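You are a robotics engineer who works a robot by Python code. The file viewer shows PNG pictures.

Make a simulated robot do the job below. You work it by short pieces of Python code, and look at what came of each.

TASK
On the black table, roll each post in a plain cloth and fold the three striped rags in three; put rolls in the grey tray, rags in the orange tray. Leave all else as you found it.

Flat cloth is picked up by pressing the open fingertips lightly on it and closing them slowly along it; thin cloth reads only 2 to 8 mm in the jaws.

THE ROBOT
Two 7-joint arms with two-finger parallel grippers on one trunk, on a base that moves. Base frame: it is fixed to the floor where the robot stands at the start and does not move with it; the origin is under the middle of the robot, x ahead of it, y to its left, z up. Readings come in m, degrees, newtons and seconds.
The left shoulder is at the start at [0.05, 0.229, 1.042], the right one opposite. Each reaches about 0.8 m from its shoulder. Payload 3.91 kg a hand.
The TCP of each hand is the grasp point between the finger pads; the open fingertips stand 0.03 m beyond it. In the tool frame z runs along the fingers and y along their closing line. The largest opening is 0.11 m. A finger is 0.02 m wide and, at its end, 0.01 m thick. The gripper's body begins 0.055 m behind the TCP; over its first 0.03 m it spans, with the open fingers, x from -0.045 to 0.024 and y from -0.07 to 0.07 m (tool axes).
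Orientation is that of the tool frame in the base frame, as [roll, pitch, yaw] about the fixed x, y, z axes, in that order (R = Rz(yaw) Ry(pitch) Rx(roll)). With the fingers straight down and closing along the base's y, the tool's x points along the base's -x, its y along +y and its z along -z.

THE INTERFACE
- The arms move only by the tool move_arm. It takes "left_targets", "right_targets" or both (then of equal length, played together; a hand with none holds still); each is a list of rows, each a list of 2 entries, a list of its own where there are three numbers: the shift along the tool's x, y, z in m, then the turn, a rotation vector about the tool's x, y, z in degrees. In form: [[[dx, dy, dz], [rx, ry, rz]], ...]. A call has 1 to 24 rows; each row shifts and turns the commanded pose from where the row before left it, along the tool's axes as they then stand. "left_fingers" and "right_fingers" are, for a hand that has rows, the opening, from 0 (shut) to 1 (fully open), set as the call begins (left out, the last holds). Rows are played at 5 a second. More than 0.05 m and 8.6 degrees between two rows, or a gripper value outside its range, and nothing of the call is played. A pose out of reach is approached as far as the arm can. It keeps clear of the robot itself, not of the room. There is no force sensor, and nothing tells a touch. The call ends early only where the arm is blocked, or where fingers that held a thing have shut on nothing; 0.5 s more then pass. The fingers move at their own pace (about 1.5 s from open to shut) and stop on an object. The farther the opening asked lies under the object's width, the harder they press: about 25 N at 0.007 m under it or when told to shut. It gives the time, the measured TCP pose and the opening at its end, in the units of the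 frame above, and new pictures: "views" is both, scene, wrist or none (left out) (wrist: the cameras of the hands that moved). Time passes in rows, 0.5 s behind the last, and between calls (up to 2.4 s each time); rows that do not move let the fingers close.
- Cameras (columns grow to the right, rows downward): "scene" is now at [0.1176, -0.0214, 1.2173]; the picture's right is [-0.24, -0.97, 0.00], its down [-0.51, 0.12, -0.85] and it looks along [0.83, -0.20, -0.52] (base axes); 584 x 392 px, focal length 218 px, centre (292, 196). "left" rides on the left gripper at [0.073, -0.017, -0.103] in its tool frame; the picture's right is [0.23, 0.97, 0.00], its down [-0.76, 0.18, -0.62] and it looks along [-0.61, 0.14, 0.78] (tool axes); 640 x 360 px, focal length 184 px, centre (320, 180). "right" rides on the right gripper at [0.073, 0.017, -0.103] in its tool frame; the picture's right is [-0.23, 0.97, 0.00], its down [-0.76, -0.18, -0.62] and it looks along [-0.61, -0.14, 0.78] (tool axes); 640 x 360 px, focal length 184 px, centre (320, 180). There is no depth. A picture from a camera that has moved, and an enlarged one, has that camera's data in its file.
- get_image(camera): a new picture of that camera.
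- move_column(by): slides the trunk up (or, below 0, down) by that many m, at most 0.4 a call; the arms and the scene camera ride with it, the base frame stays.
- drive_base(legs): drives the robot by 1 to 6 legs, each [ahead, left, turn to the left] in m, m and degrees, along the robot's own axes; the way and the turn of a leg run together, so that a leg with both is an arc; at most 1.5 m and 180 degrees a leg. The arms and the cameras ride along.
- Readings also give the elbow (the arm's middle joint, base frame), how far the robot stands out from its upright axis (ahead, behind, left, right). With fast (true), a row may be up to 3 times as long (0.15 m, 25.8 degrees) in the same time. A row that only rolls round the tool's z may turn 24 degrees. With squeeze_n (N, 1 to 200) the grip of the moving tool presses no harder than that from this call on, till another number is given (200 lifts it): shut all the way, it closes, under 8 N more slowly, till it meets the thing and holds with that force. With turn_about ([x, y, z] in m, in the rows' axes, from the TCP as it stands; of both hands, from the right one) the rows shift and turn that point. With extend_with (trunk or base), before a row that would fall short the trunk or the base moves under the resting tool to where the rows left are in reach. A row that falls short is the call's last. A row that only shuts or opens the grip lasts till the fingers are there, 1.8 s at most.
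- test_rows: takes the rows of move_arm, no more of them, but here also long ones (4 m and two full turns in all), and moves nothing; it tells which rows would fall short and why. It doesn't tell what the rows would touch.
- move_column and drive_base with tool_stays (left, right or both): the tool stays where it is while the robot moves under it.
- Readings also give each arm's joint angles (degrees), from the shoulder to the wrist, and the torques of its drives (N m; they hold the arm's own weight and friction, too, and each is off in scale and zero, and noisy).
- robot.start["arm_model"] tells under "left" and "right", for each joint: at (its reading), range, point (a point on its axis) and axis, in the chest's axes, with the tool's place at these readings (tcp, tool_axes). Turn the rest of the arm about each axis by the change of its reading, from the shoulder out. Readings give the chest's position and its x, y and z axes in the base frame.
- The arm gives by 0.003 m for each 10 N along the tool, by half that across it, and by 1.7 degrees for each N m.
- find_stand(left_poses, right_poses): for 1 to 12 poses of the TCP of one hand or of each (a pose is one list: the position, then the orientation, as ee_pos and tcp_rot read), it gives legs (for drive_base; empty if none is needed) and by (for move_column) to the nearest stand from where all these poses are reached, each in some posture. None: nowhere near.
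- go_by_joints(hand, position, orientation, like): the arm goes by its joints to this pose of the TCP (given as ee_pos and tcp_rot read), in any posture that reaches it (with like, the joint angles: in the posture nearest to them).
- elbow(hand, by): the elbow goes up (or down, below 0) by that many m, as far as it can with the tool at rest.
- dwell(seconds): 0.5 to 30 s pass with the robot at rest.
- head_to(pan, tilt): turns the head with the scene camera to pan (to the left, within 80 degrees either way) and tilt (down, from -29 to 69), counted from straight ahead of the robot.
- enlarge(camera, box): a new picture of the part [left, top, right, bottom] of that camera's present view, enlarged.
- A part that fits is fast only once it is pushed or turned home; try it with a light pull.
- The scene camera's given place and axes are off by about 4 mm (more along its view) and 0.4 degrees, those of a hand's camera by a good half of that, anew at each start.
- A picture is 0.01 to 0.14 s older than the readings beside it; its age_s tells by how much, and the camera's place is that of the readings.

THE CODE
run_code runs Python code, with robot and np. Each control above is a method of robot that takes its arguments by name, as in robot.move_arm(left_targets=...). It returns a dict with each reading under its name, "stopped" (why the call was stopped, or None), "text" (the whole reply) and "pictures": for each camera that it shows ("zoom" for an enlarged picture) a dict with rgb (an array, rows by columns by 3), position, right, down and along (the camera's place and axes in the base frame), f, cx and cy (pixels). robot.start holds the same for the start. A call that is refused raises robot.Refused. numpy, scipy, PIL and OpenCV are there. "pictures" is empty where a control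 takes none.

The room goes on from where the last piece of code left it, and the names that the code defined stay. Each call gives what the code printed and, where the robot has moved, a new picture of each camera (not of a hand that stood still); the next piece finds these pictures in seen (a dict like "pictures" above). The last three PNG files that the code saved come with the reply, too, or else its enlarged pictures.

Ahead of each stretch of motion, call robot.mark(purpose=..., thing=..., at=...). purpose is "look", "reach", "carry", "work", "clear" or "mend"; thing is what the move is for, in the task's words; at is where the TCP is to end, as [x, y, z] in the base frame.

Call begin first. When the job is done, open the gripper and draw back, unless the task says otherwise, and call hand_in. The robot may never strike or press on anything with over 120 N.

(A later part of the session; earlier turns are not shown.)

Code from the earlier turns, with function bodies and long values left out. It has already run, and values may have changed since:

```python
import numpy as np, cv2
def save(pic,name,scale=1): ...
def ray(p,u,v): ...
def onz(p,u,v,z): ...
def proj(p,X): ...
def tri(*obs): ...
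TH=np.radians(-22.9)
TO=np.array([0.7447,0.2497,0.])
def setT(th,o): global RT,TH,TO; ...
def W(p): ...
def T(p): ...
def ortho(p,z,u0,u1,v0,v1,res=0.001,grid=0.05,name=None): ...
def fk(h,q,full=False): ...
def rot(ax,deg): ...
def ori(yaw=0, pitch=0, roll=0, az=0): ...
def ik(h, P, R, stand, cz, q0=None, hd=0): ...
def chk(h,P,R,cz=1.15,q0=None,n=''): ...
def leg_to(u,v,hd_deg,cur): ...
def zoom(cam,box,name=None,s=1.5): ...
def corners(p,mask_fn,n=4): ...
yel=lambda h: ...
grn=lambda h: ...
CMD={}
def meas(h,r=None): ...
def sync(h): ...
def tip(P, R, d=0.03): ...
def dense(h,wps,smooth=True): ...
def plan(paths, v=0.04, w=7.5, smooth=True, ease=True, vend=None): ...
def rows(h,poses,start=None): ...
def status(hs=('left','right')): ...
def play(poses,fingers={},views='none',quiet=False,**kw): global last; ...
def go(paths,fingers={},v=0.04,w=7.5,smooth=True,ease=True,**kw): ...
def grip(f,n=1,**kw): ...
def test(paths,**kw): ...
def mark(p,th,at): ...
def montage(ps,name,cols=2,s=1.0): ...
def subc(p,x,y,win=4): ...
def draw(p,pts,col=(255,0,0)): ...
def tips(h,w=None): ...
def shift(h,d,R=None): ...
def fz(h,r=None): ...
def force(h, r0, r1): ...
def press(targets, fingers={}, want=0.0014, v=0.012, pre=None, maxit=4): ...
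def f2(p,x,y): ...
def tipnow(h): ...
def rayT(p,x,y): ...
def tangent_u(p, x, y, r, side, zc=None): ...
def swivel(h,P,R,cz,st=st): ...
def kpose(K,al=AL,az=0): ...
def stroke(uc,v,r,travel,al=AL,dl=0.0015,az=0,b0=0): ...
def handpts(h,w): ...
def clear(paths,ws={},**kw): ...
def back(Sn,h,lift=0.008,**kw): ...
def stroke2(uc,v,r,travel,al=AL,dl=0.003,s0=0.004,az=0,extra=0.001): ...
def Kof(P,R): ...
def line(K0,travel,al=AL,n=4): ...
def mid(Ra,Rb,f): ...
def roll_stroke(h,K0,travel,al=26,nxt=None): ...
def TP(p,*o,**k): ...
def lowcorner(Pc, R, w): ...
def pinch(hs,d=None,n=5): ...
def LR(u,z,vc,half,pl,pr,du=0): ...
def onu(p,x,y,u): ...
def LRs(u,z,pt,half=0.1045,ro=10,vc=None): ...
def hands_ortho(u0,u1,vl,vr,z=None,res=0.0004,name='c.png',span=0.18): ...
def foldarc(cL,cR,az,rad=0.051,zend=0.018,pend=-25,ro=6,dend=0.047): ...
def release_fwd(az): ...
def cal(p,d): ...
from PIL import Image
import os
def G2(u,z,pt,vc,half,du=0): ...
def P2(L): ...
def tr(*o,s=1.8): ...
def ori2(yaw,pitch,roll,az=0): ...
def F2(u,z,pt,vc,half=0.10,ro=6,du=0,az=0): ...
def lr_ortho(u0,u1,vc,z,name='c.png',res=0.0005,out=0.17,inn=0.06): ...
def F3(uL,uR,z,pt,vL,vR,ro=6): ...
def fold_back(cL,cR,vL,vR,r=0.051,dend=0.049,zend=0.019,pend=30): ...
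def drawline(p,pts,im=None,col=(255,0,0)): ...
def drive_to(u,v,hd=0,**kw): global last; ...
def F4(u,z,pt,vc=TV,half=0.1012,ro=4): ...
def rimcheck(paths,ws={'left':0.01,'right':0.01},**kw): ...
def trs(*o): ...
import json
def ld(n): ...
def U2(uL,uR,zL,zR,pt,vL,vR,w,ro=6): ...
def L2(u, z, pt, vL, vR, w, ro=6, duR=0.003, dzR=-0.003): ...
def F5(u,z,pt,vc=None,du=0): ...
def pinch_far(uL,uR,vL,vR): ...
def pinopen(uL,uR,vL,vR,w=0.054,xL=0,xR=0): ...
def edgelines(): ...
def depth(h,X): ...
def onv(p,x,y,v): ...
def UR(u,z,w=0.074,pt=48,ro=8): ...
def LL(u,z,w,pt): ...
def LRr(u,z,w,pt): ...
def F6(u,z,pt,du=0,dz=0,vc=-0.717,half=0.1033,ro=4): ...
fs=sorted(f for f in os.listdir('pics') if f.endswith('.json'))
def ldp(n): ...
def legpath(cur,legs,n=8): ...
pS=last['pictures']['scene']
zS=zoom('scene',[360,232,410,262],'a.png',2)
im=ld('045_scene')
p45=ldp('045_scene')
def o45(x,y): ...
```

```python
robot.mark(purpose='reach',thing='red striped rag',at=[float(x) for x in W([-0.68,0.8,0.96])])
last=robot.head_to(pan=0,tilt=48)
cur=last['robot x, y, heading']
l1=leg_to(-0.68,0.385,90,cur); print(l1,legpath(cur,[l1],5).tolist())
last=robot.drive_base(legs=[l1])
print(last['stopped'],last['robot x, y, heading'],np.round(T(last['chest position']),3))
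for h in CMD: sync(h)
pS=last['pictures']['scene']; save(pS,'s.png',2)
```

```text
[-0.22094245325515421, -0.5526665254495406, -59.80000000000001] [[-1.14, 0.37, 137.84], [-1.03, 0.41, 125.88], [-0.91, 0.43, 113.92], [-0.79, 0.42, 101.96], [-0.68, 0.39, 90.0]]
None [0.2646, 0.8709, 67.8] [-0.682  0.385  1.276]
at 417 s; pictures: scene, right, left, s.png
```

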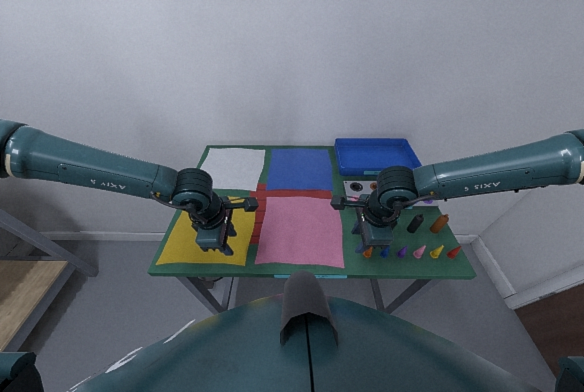

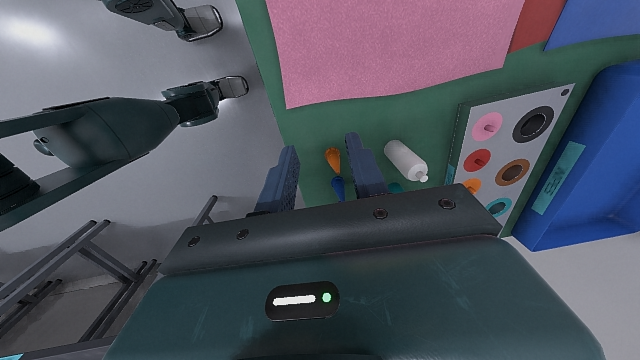

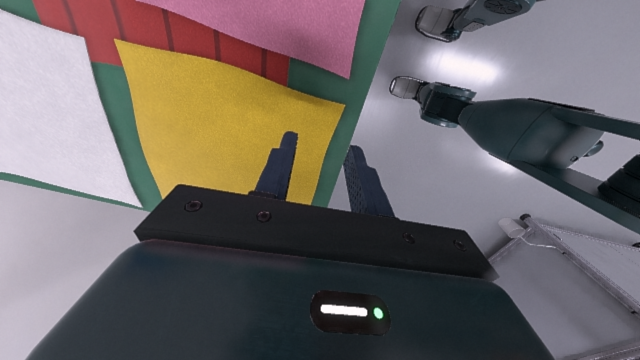

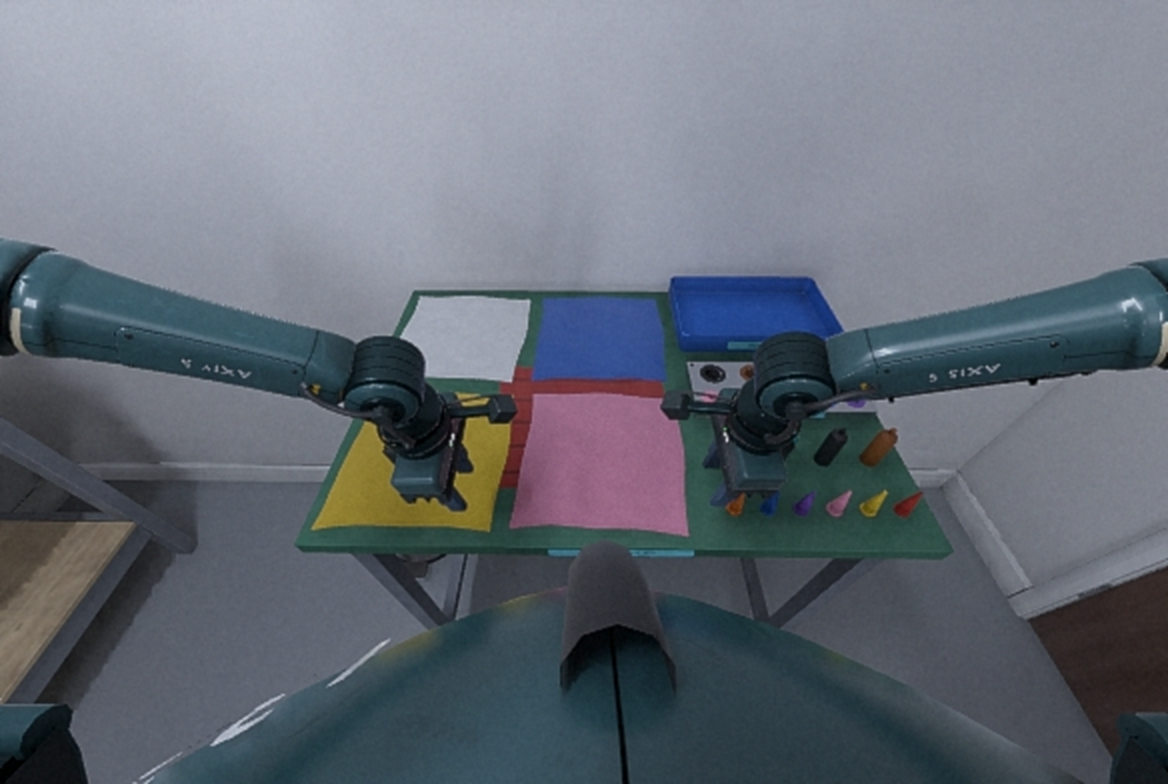

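```python
FR_BLACK=(TH,TO.copy(),RT.copy())
TOg=W([-0.68,0.725,0]); THg=TH+np.pi/2
FR_GREEN=(THg,TOg,rot('z',np.degrees(THg)))
def frame(F):
    global TH,TO,RT
    TH,TO,RT=F
    for h in CMD: sync(h)
frame(FR_GREEN)
print(np.round(T(last['chest position']),3),tipnow('left'),tipnow('right'))
pL=robot.get_image(camera='left')['pictures']['left'];pR=robot.get_image(camera='right')['pictures']['right']
zS=zoom('scene',[225,165,365,285],'a.png',1.8)
ortho(zS,0.838,-0.03,0.45,-0.22,0.26,res=0.0006,grid=0.02,name='b.png')
ortho(pL,0.838,-0.03,0.45,0.0,0.30,res=0.0006,grid=0.02,name='t1.png');ortho(pR,0.838,-0.03,0.45,-0.3,0.0,res=0.0006,grid=0.02,name='t2.png')
montage([np.array(Image.open(n)) for n in('t1.png','t2.png')],'c.png',cols=2); os.remove('t1.png'); os.remove('t2.png')
```

```text
[-0.34   0.002  1.276] [0.0517 0.1672 0.9296] [ 0.0556 -0.1534  0.9296]
at 417 s; pictures: a.png, b.png, c.png
```

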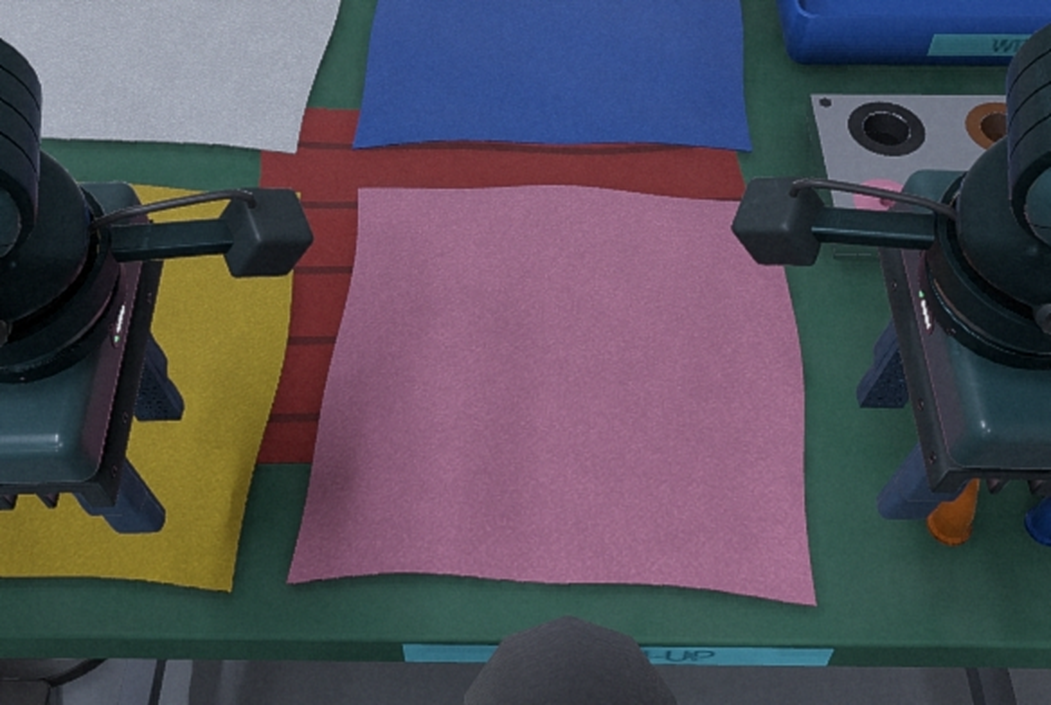

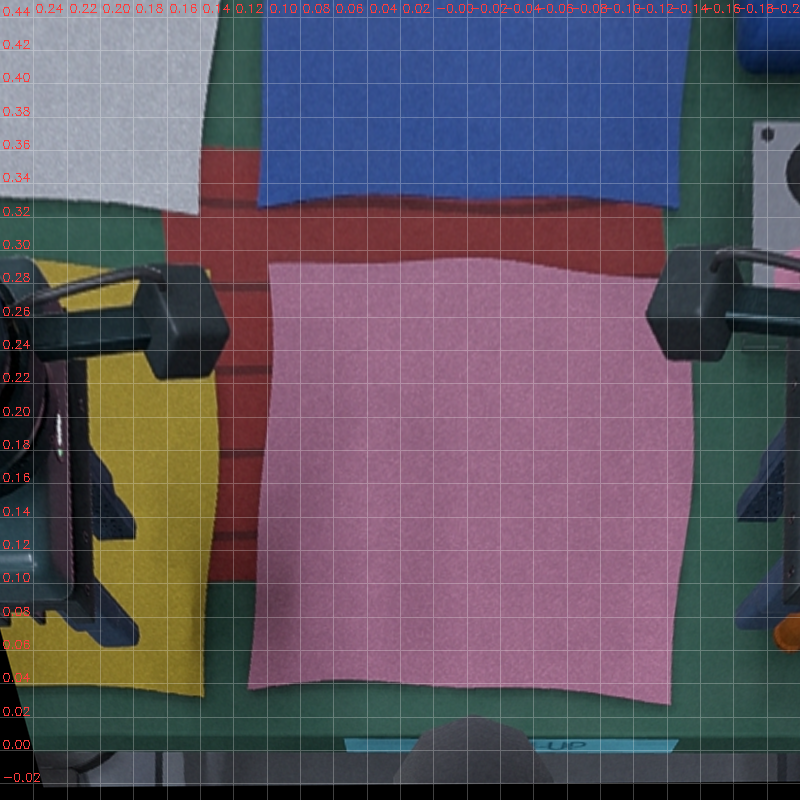

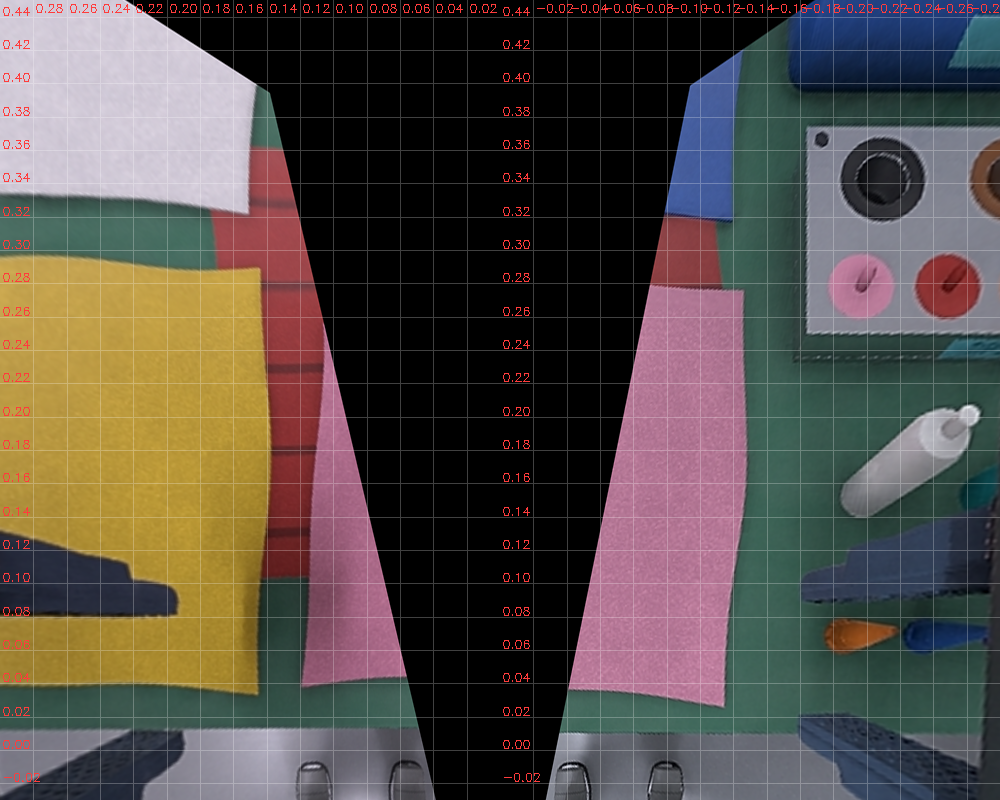

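```python
ZG=0.838
RN=ori(90,0,14); RF=ori(-90,0,14)
def chk(st,cz,hd,poses,q0):
    out={}
    for h in ('left','right'):
        q=q0[h]; out[h]=[]
        for P,R in poses[h]:
            q,e,el=ik(h,P,R,st,cz,q0=q,hd=hd); out[h].append((np.round(q).astype(int).tolist(),round(e,1),np.round(el,2).tolist(),np.round(P-R[:,2]*0.19,2).tolist()))
    return out
poses={'left':[(tip([0.13,0.122,ZG],RN),RN),(tip([0.12,0.26,ZG+0.08],RN),RN)],'right':[(tip([0.334,0.122,ZG],RF),RF),(tip([0.285,0.26,ZG+0.08],RF),RF)]}
q0={'left':[105,28,-117,96,-74,65,-29],'right':[105,28,-117,96,-74,65,-29]}
for st,hd in (((-0.27,0.16),0),((-0.27,0.08),15),((-0.27,0.0),25),((-0.25,0.05),20)):
    print(st,hd)
    for h,o in chk(st,1.10,hd,poses,q0).items():
        for x in o: print('  ',h,x)
```

```text
(-0.27, 0.16) 0
   left ([106, -6, -117, 85, -71, 78, -7], np.float64(0.0), [0.08, 0.34, 1.18], [0.13, 0.07, 1.05])
   left ([120, 20, -117, 109, -70, 81, -11], np.float64(0.0), [0.04, 0.48, 1.24], [0.12, 0.21, 1.13])
   right ([92, 9, -108, 48, -65, 70, -55], np.float64(0.0), [0.09, -0.1, 1.11], [0.33, 0.07, 1.05])
   right ([100, -7, -105, 47, -63, 75, -41], np.float64(0.0), [0.08, -0.01, 1.15], [0.28, 0.21, 1.13])
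(-0.27, 0.08) 15
   left ([106, -10, -116, 84, -74, 78, -18], np.float64(0.0), [0.02, 0.32, 1.17], [0.13, 0.07, 1.05])
   left ([117, 15, -115, 102, -73, 81, -27], np.float64(0.0), [-0.03, 0.45, 1.23], [0.12, 0.21, 1.13])
   right ([96, 23, -112, 65, -67, 64, -39], np.float64(0.0), [0.15, -0.15, 1.12], [0.33, 0.07, 1.05])
   right ([102, 4, -108, 55, -63, 71, -28], np.float64(0.0), [0.13, -0.05, 1.16], [0.28, 0.21, 1.13])
(-0.27, 0.0) 25
   left ([106, -9, -116, 84, -77, 77, -28], np.float64(0.0), [-0.03, 0.29, 1.17], [0.13, 0.07, 1.05])
   left ([115, 14, -116, 95, -75, 81, -42], np.float64(0.0), [-0.09, 0.4, 1.22], [0.12, 0.21, 1.13])
   right ([97, 27, -114, 67, -68, 62, -31], np.float64(0.0), [0.18, -0.18, 1.13], [0.33, 0.07, 1.05])
   right ([102, 4, -109, 49, -64, 71, -24], np.float64(0.0), [0.15, -0.06, 1.16], [0.28, 0.21, 1.13])
(-0.25, 0.05) 20
   left ([107, -10, -115, 88, -76, 77, -19], np.float64(0.0), [0.02, 0.32, 1.18], [0.13, 0.07, 1.05])
   left ([118, 15, -115, 103, -74, 81, -30], np.float64(0.0), [-0.05, 0.44, 1.23], [0.12, 0.21, 1.13])
   right ([99, 29, -114, 75, -69, 61, -31], np.float64(0.0), [0.18, -0.18, 1.13], [0.33, 0.07, 1.05])
   right ([104, 8, -109, 62, -65, 68, -21], np.float64(0.0), [0.17, -0.07, 1.17], [0.28, 0.21, 1.13])
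at 417 s; pictures: none, as the robot has not moved
```

```python
mark('reach','red striped rag',[0.23,0.122,0.868])
drive_to(-0.27,0.06,17)
last=robot.move_column(by=-0.175,tool_stays='both')
for h in CMD: sync(h)
status(); print(tipnow('left'),tipnow('right'))
def HG(uN,uF,z,vN,vF,ro=14): 
    Rn=ori(90,0,ro);Rf=ori(-90,0,ro)
    return (tip([uN,vN,z],Rn),Rn),(tip([uF,vF,z],Rf),Rf)
paths=P2([HG(0.11,0.27,0.905,0.19,0.10,8),HG(0.13,0.334,0.86,0.122,0.122)])
clear(paths); test(paths)
```

```text
[ 0.078  0.045 16.3  ] None [0.2418, 0.9544, 83.8] [-0.27   0.058  1.276]
left tcp [0.0571 0.3274 0.96  ] err mm [0. 0. 0.] deg [0. 0. 0.] w 0.0403 q [123, 46, -119, 122, -76, 70, -21] elb [-0.16  0.55  1.22]
right tcp [0.1518 0.0166 0.9605] err mm [0. 0. 0.] deg [0. 0. 0.] w 0.0403 q [119, 47, -114, 122, -78, 73, -21] elb [ 0.1  -0.29  1.2 ]
t 422.1 chest z 1.1022 stopped None
[0.0602 0.3262 0.9302] [0.1538 0.0195 0.9307]
left lowest tip 0.858 body 0.937 highest under shelf None max u 0.200
right lowest tip 0.858 body 0.931 highest under shelf None max u 0.404
rows 8 hand gap 0.031
8 rows: every row is in reach
at 422 s; pictures: scene, right, left
```

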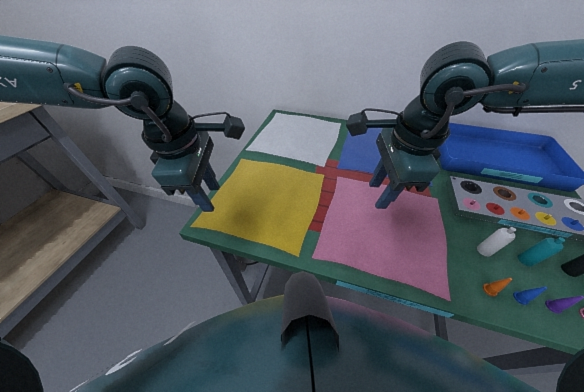

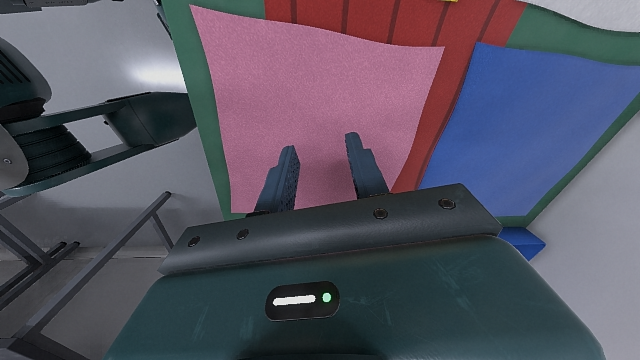

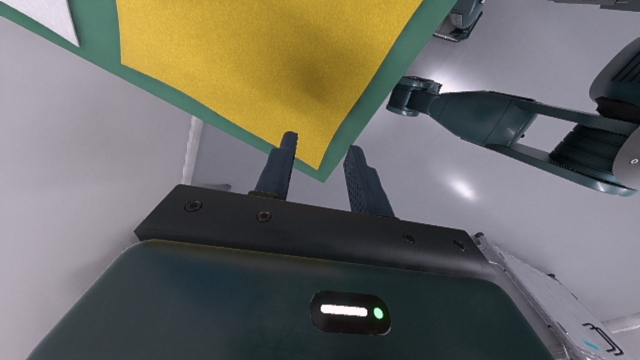

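```python
paths=P2([HG(0.095,0.29,0.905,0.225,0.075,7),HG(0.13,0.334,0.856,0.122,0.122)])
clear(paths); test(paths)
go(paths,{'left':0.043,'right':0.043},v=[0.04,0.025],views='both')
pL=last['pictures']['left'];pR=last['pictures']['right'];pS=last['pictures']['scene']
zl=zoom('left',[220,50,440,200],'l.png',1.5);zr=zoom('right',[200,50,420,200],'r.png',1.5)
ortho(pL,ZG+0.001,0.06,0.22,0.04,0.2,res=0.0003,grid=0.02,name='t1.png');ortho(pR,ZG+0.001,0.25,0.41,0.04,0.2,res=0.0003,grid=0.02,name='t2.png')
montage([np.array(Image.open(n)) for n in('t1.png','t2.png')],'c.png',cols=2); os.remove('t1.png'); os.remove('t2.png')
```

```text
left lowest tip 0.854 body 0.933 highest under shelf None max u 0.200
right lowest tip 0.854 body 0.927 highest under shelf None max u 0.404
rows 8 hand gap 0.064
8 rows: every row is in reach
left tcp [0.1299 0.1148 0.8854] err mm [-0.1  0.1  0.3] deg [-0.3 -0.   0.1] w 0.0432 q [109, -8, -116, 86, -73, 78, -20] elb [0.01 0.32 1.19]
right tcp [0.3324 0.1138 0.8841] err mm [-1.6 -0.9 -1. ] deg [0.2 0.1 0. ] w 0.0432 q [96, 24, -109, 66, -69, 66, -36] elb [ 0.15 -0.17  1.13]
t 425.1 chest z 1.102 stopped None
at 425 s; pictures: scene, right, left, l.png, r.png, c.png
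```

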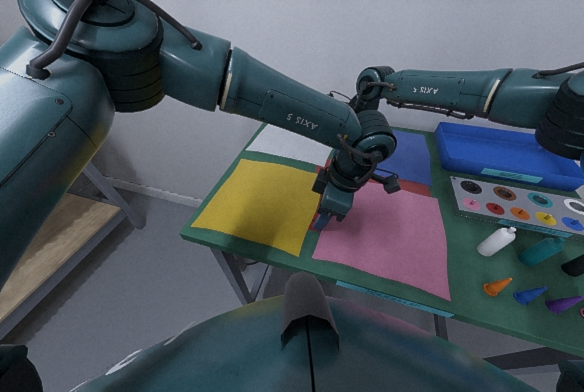

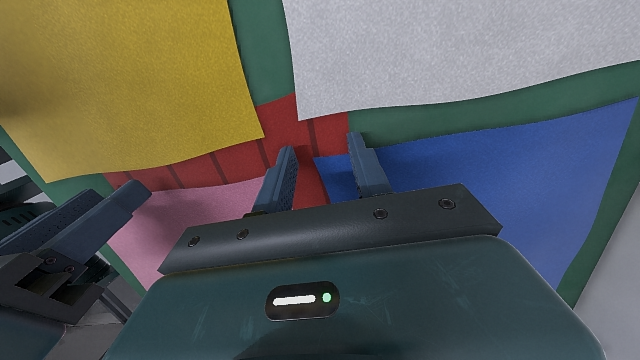

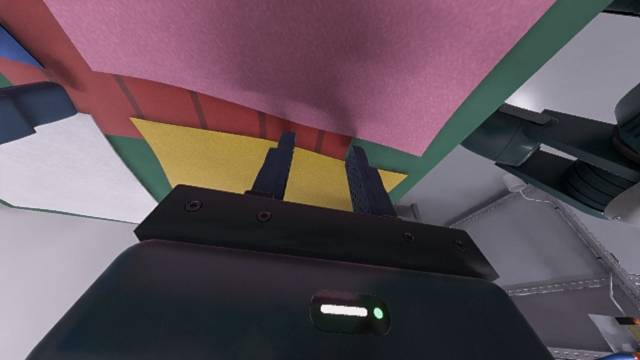

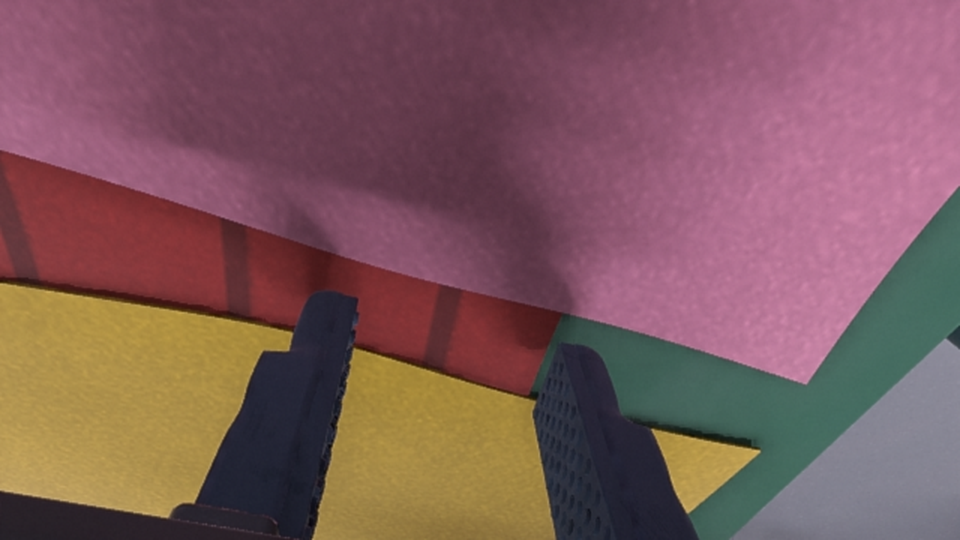

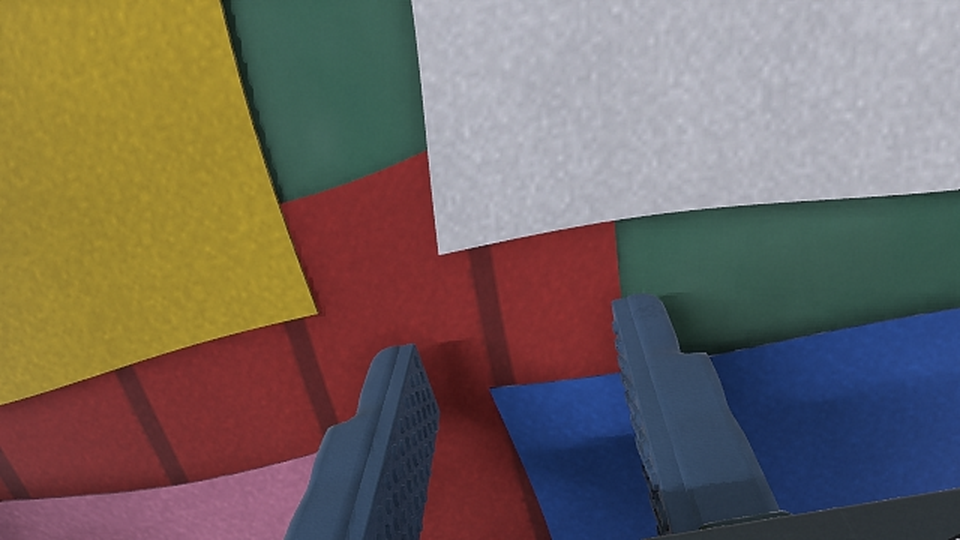

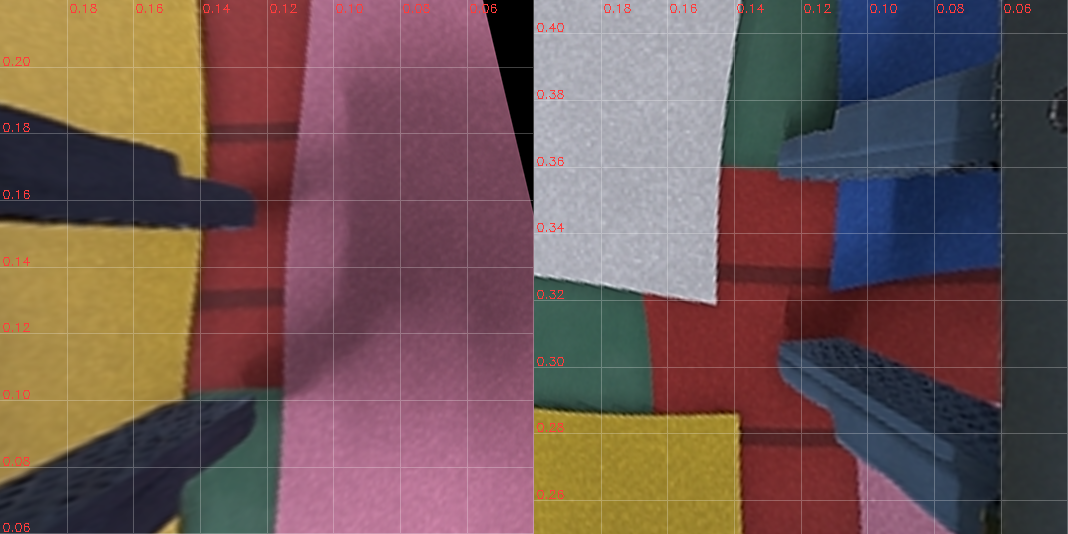

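```python
press({'left':([0.1315,0.127,0.8385],RN),'right':([0.3315,0.1275,0.8375],RF)},want=0.0026,v=0.006,maxit=5)
status()
zl=zoom('left',[220,50,440,200]);zr=zoom('right',[200,50,420,200]);montage([zl,zr],'c.png')
```

```text
{'left': (np.float64(5.3), [3.9, -0.4, -11.9], 0.8437), 'right': (np.float64(4.0), [2.0, 4.3, -9.6], 0.8415)}
{'left': (np.float64(2.6), [2.1, 3.0, -5.9], 0.8437), 'right': (np.float64(2.6), [-1.0, 1.9, -4.5], 0.8415)}
left tcp [0.1313 0.1184 0.8729] err mm [-0.2 -1.3  2.6] deg [-0.6  0.3  0.2] w 0.0435 q [107, -8, -117, 85, -74, 76, -21] elb [0.01 0.32 1.18]
right tcp [0.331  0.1185 0.8706] err mm [-0.5 -1.7  2.6] deg [ 0.1 -0.  -0. ] w 0.0432 q [95, 23, -109, 65, -70, 65, -36] elb [ 0.15 -0.16  1.12]
t 427.0 chest z 1.1016 stopped None
at 427 s; pictures: scene, right, left, c.png
```

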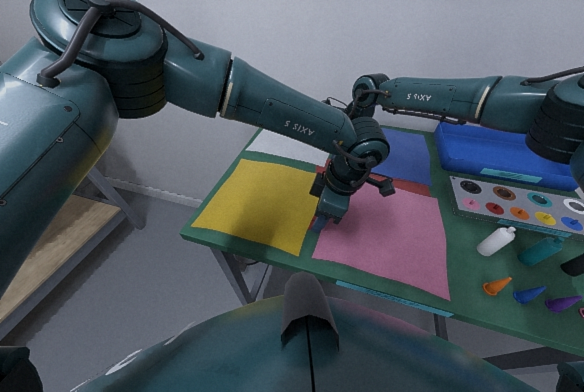

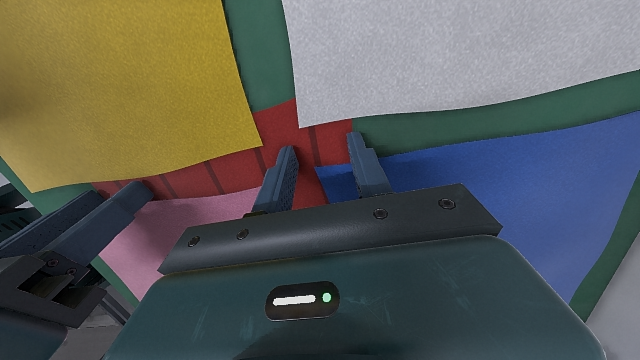

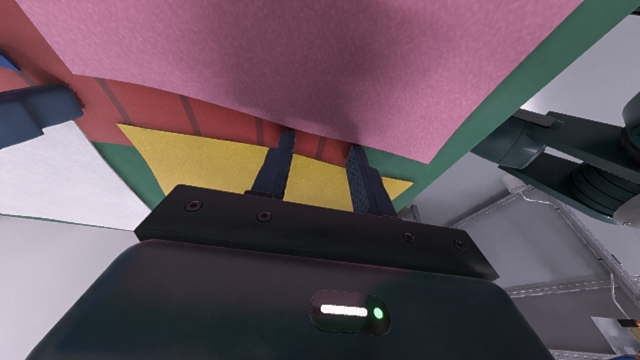

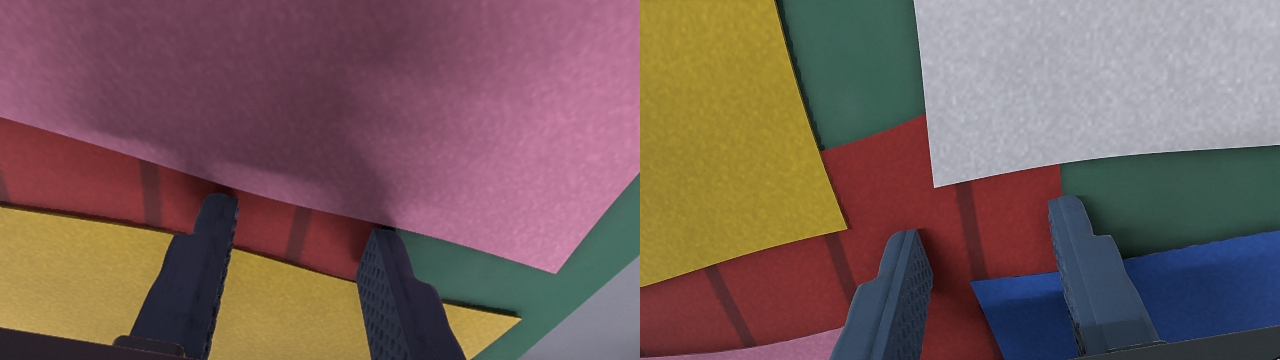

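```python
seq=np.linspace(0.003,0.016,8)
play({'left':[shift('left',[s,0,0]) for s in seq],'right':[shift('right',[-s,0,0]) for s in seq]},{h:0 for h in CMD},squeeze_n=7.9)
seq=((0.001,0),(0.002,0),(0.002,0.001))
play({'left':[shift('left',[s,0,z]) for s,z in seq],'right':[shift('right',[-s,0,z]) for s,z in seq]},{h:0 for h in CMD},squeeze_n=25,views='both')
pL=last['pictures']['left'];pR=last['pictures']['right'];pS=last['pictures']['scene']
zl=zoom('left',[200,50,440,210],'l.png',1.5);zr=zoom('right',[180,50,420,210],'r.png',1.5)
```

```text
left tcp [0.147  0.1194 0.873 ] err mm [-0.5 -0.3  2.7] deg [-0.1  0.3 -0.1] w 0.0235 q [106, -9, -117, 81, -74, 78, -24] elb [0.01 0.31 1.18]
right tcp [0.3151 0.1202 0.8705] err mm [-0.4 -0.   2.5] deg [-0.  -0.2 -0.2] w 0.017 q [96, 24, -110, 70, -71, 63, -32] elb [ 0.15 -0.17  1.13]
t 429.1 chest z 1.1018 stopped None
left tcp [0.1494 0.1193 0.8733] err mm [-0.1 -0.4  2. ] deg [ 0.  -0.  -0.1] w 0.0043 q [106, -9, -117, 81, -74, 78, -24] elb [0.01 0.31 1.18]
right tcp [0.3128 0.12   0.8709] err mm [-0.7 -0.3  1.9] deg [ 0.1 -0.4  0. ] w 0.0018 q [96, 25, -110, 71, -71, 63, -32] elb [ 0.15 -0.17  1.13]
t 430.1 chest z 1.1018 stopped None
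at 430 s; pictures: scene, right, left, l.png, r.png
```

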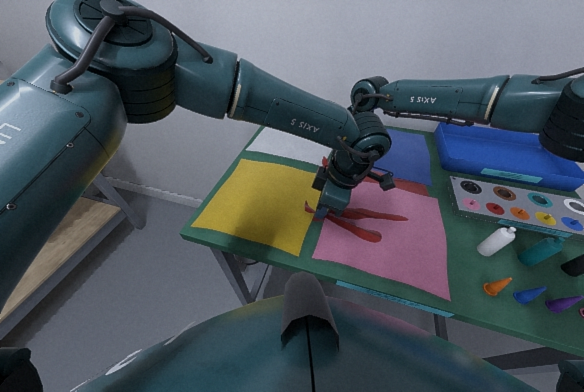

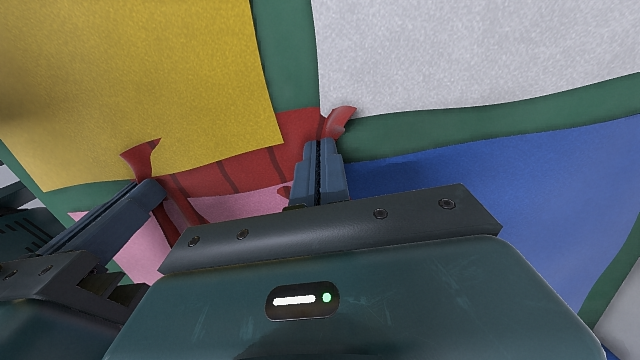

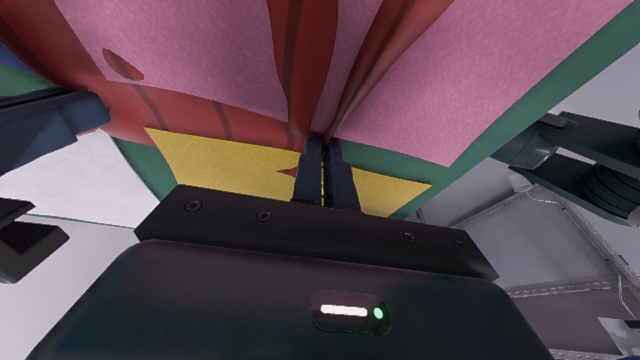

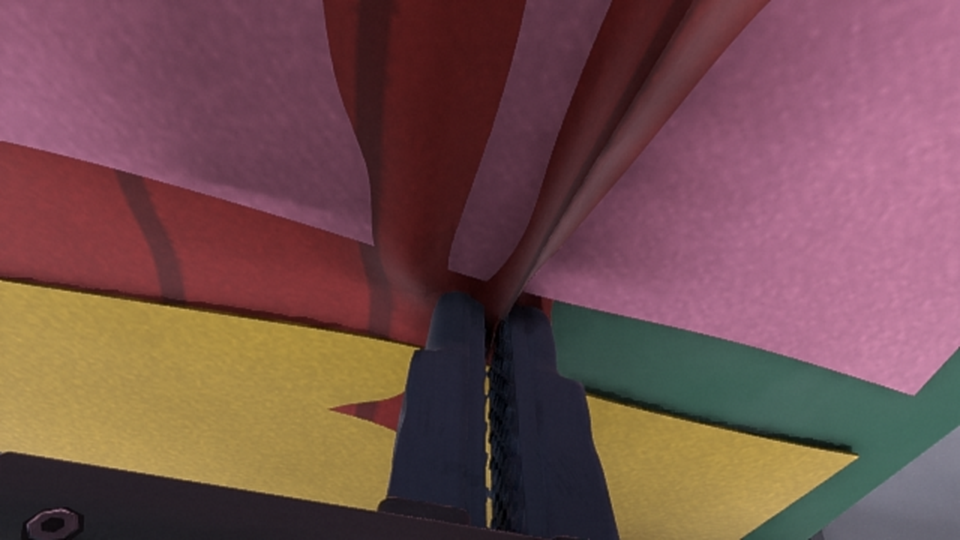

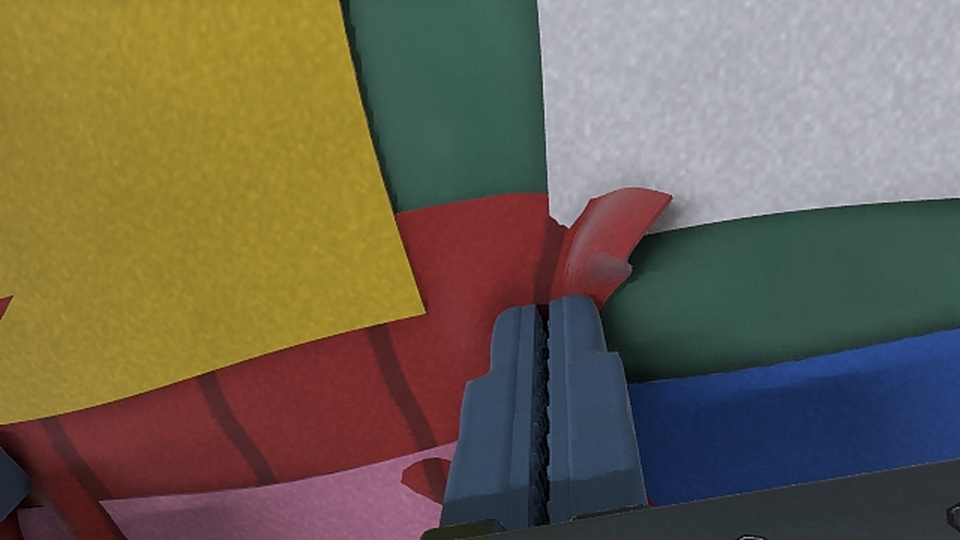

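```python
mark('carry','red striped rag',[0.1,0.27,1.15])
paths=P2([HG(0.1495,0.3135,0.852,0.135,0.135),HG(0.147,0.311,0.89,0.185,0.185)])
go(paths,v=[0.012,0.022],views='both')
pL=last['pictures']['left'];pR=last['pictures']['right'];pS=last['pictures']['scene']
zl=zoom('left',[200,50,440,210],'l.png',1.5);zr=zoom('right',[180,50,420,210],'r.png',1.5)
```

```text
left tcp [0.148  0.1781 0.9188] err mm [ 1.   0.4 -0.3] deg [-0.1 -0.1 -0.1] w 0.002 q [113, 1, -116, 89, -72, 79, -28] elb [-0.01  0.37  1.21]
right tcp [0.3092 0.1773 0.9193] err mm [-1.8 -0.4  0.2] deg [-0.1 -0.2  0.1] w 0.0018 q [99, 15, -107, 63, -68, 69, -30] elb [ 0.15 -0.12  1.14]
t 431.9 chest z 1.1008 stopped None
at 432 s; pictures: scene, right, left, l.png, r.png
```

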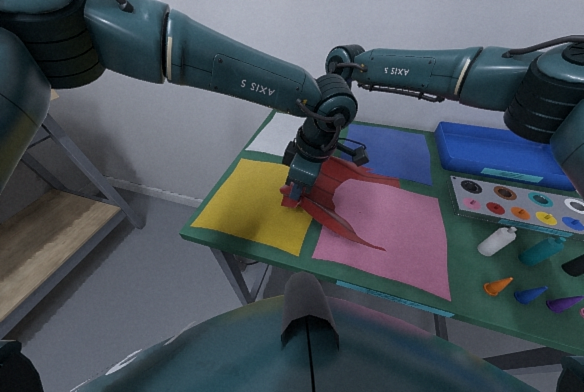

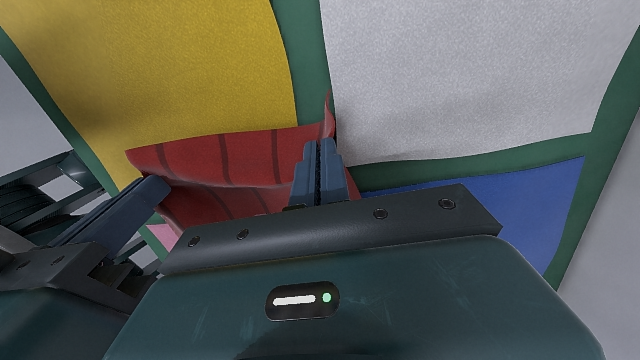

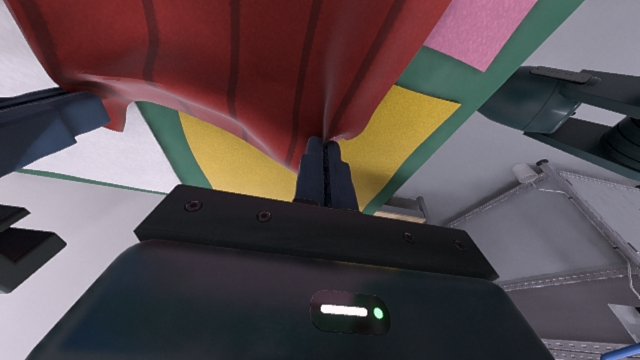

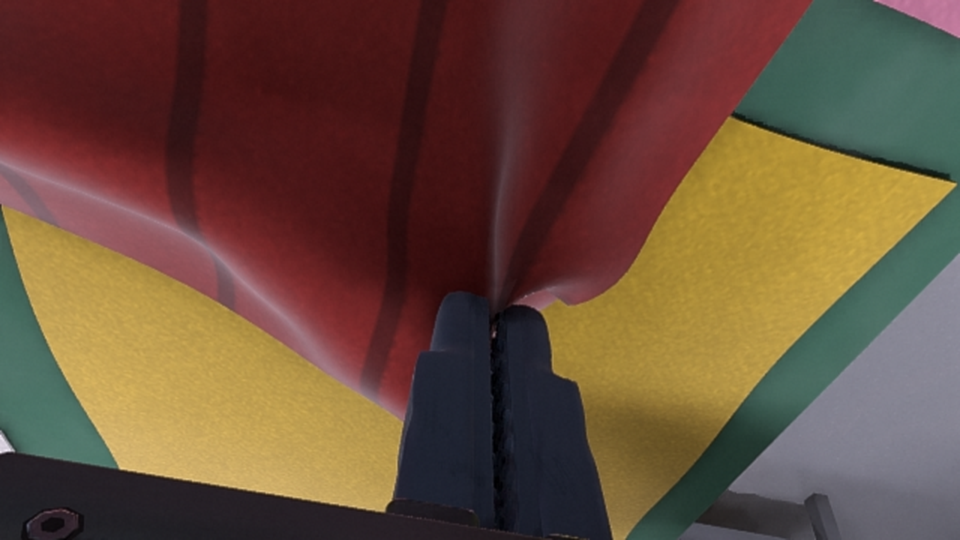

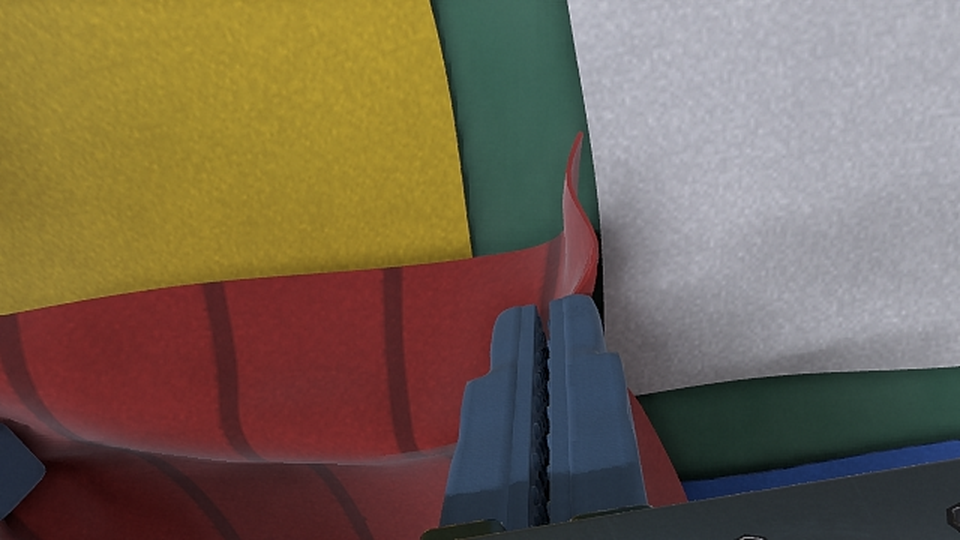

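```python
def PR(u,v,z,a,pt,half,du=0,dz=0):
    Rl=ori(0,pt,0,az=a);Rr=ori(180,pt,0,az=a)
    s=rot('z',a)@np.array([du,half,dz]); C=np.array([u,v,z])
    return (tip(C+s,Rl),Rl),(tip(C-s,Rr),Rr)
paths=P2([PR(0.215,0.245,0.97,86,15,0.088),PR(0.19,0.26,1.08,70,18,0.093),PR(0.15,0.21,1.145,40,20,0.094),PR(0.135,0.18,1.15,17,22,0.094)])
clear(paths); test(paths)
```

```text
left lowest tip 0.903 body 0.982 highest under shelf None max u 0.213
right lowest tip 0.903 body 0.976 highest under shelf None max u 0.380
rows 14 hand gap 0.027
14 rows: every row is in reach
at 432 s; pictures: scene
```

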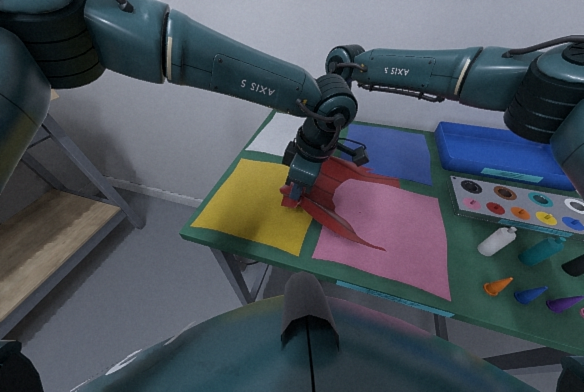

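```python
go(paths,v=0.032,views='both')
pL=last['pictures']['left'];pR=last['pictures']['right'];pS=last['pictures']['scene']
save(pS,'s.png',2)
```

```text
left tcp [0.096  0.266  1.1784] err mm [-0.8 -0.6  0.6] deg [-0.1 -0.5 -0.2] w 0.002 q [133, 32, -92, 104, -70, 94, -107] elb [-0.14  0.49  1.29]
right tcp [0.1499 0.0865 1.1777] err mm [-1.9 -0.3 -0.1] deg [ 0.4 -0.1 -0.2] w 0.0018 q [148, 29, -111, 104, -60, 81, 67] elb [ 0.03 -0.23  1.34]
t 435.7 chest z 1.1008 stopped None
at 436 s; pictures: scene, right, left, s.png
```

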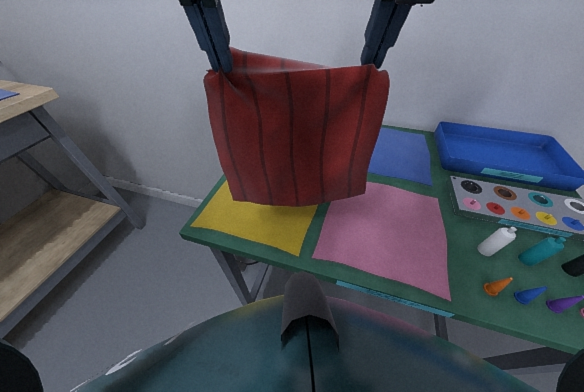

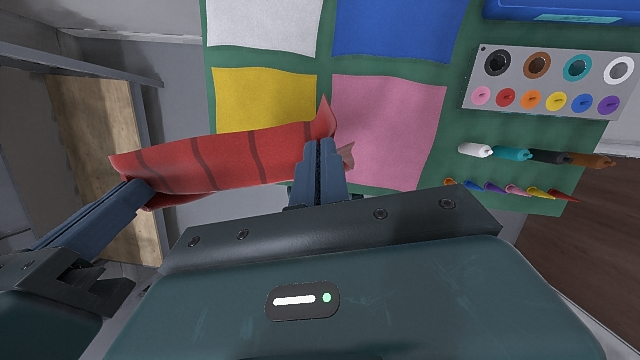

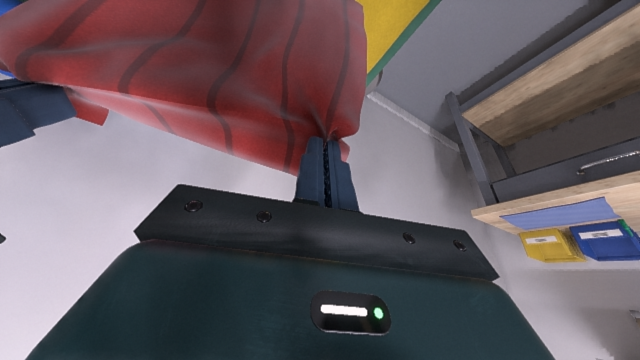

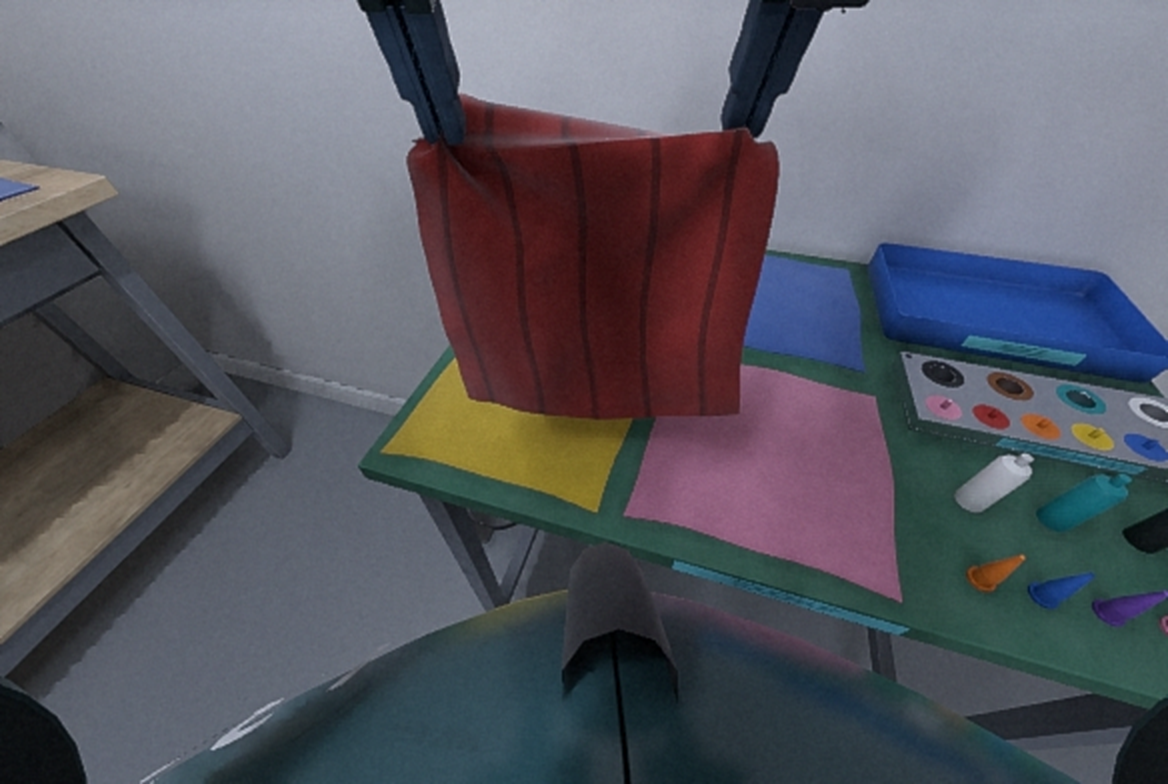

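```python
frame(FR_BLACK)
mark('carry','red striped rag',[0.0,-0.372,1.17])
cur=last['robot x, y, heading']
l1=leg_to(-0.65,0.12,90,cur)
c2=list(W([-0.65,0.12,0])[:2])+[np.degrees(TH)+90]
l2=leg_to(-0.432,-0.372,0,c2)
lp=legpath(cur,[l1,l2],5); print(l1,l2,lp.tolist())
print('rag',[np.round([x+0.42*np.cos(np.radians(h)),y+0.42*np.sin(np.radians(h))],2).tolist() for x,y,h in lp])
last=robot.drive_base(legs=[l1,l2])
print(last['stopped'],last['robot x, y, heading'],np.round(T(last['chest position']),3))
for h in CMD: sync(h)
status(); print(tipnow('left'),tipnow('right'))
pS=last['pictures']['scene']; pL=robot.get_image(camera='left')['pictures']['left'];pR=robot.get_image(camera='right')['pictures']['right']
zS=zoom('scene',[190,40,410,225],'a.png',1.8)
```

```text
[-0.34414503249815115, -0.038337134998283326, -16.700000000000003] [-0.21519909677090085, -0.5576326960121883, -90.0] [[-0.71, 0.39, 103.36], [-0.69, 0.32, 100.02], [-0.67, 0.26, 96.68], [-0.66, 0.19, 93.34], [-0.65, 0.12, 90.0], [-0.55, 0.06, 72.0], [-0.47, -0.03, 54.0], [-0.42, -0.14, 36.0], [-0.41, -0.26, 18.0], [-0.43, -0.37, -0.0]]
rag [[-0.81, 0.8], [-0.76, 0.73], [-0.72, 0.68], [-0.68, 0.61], [-0.65, 0.54], [-0.42, 0.46], [-0.22, 0.31], [-0.08, 0.11], [-0.01, -0.13], [-0.01, -0.37]]
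None [0.202, 0.0736, -23.0] [-0.431 -0.373  1.101]
left tcp [-0.0204 -0.279   1.178 ] err mm [0. 0. 0.] deg [0. 0. 0.] w 0.002 q [133, 32, -92, 104, -71, 94, -107] elb [-0.18  0.    1.29]
right tcp [-0.0206 -0.4659  1.1775] err mm [0. 0. 0.] deg [0. 0. 0.] w 0.0018 q [148, 29, -111, 104, -60, 81, 67] elb [-0.23 -0.74  1.34]
t 443.8 chest z 1.1008 stopped None
[-0.009  -0.2792  1.1503] [-0.0093 -0.4658  1.1497]
at 445 s; pictures: scene, right, left, a.png
```

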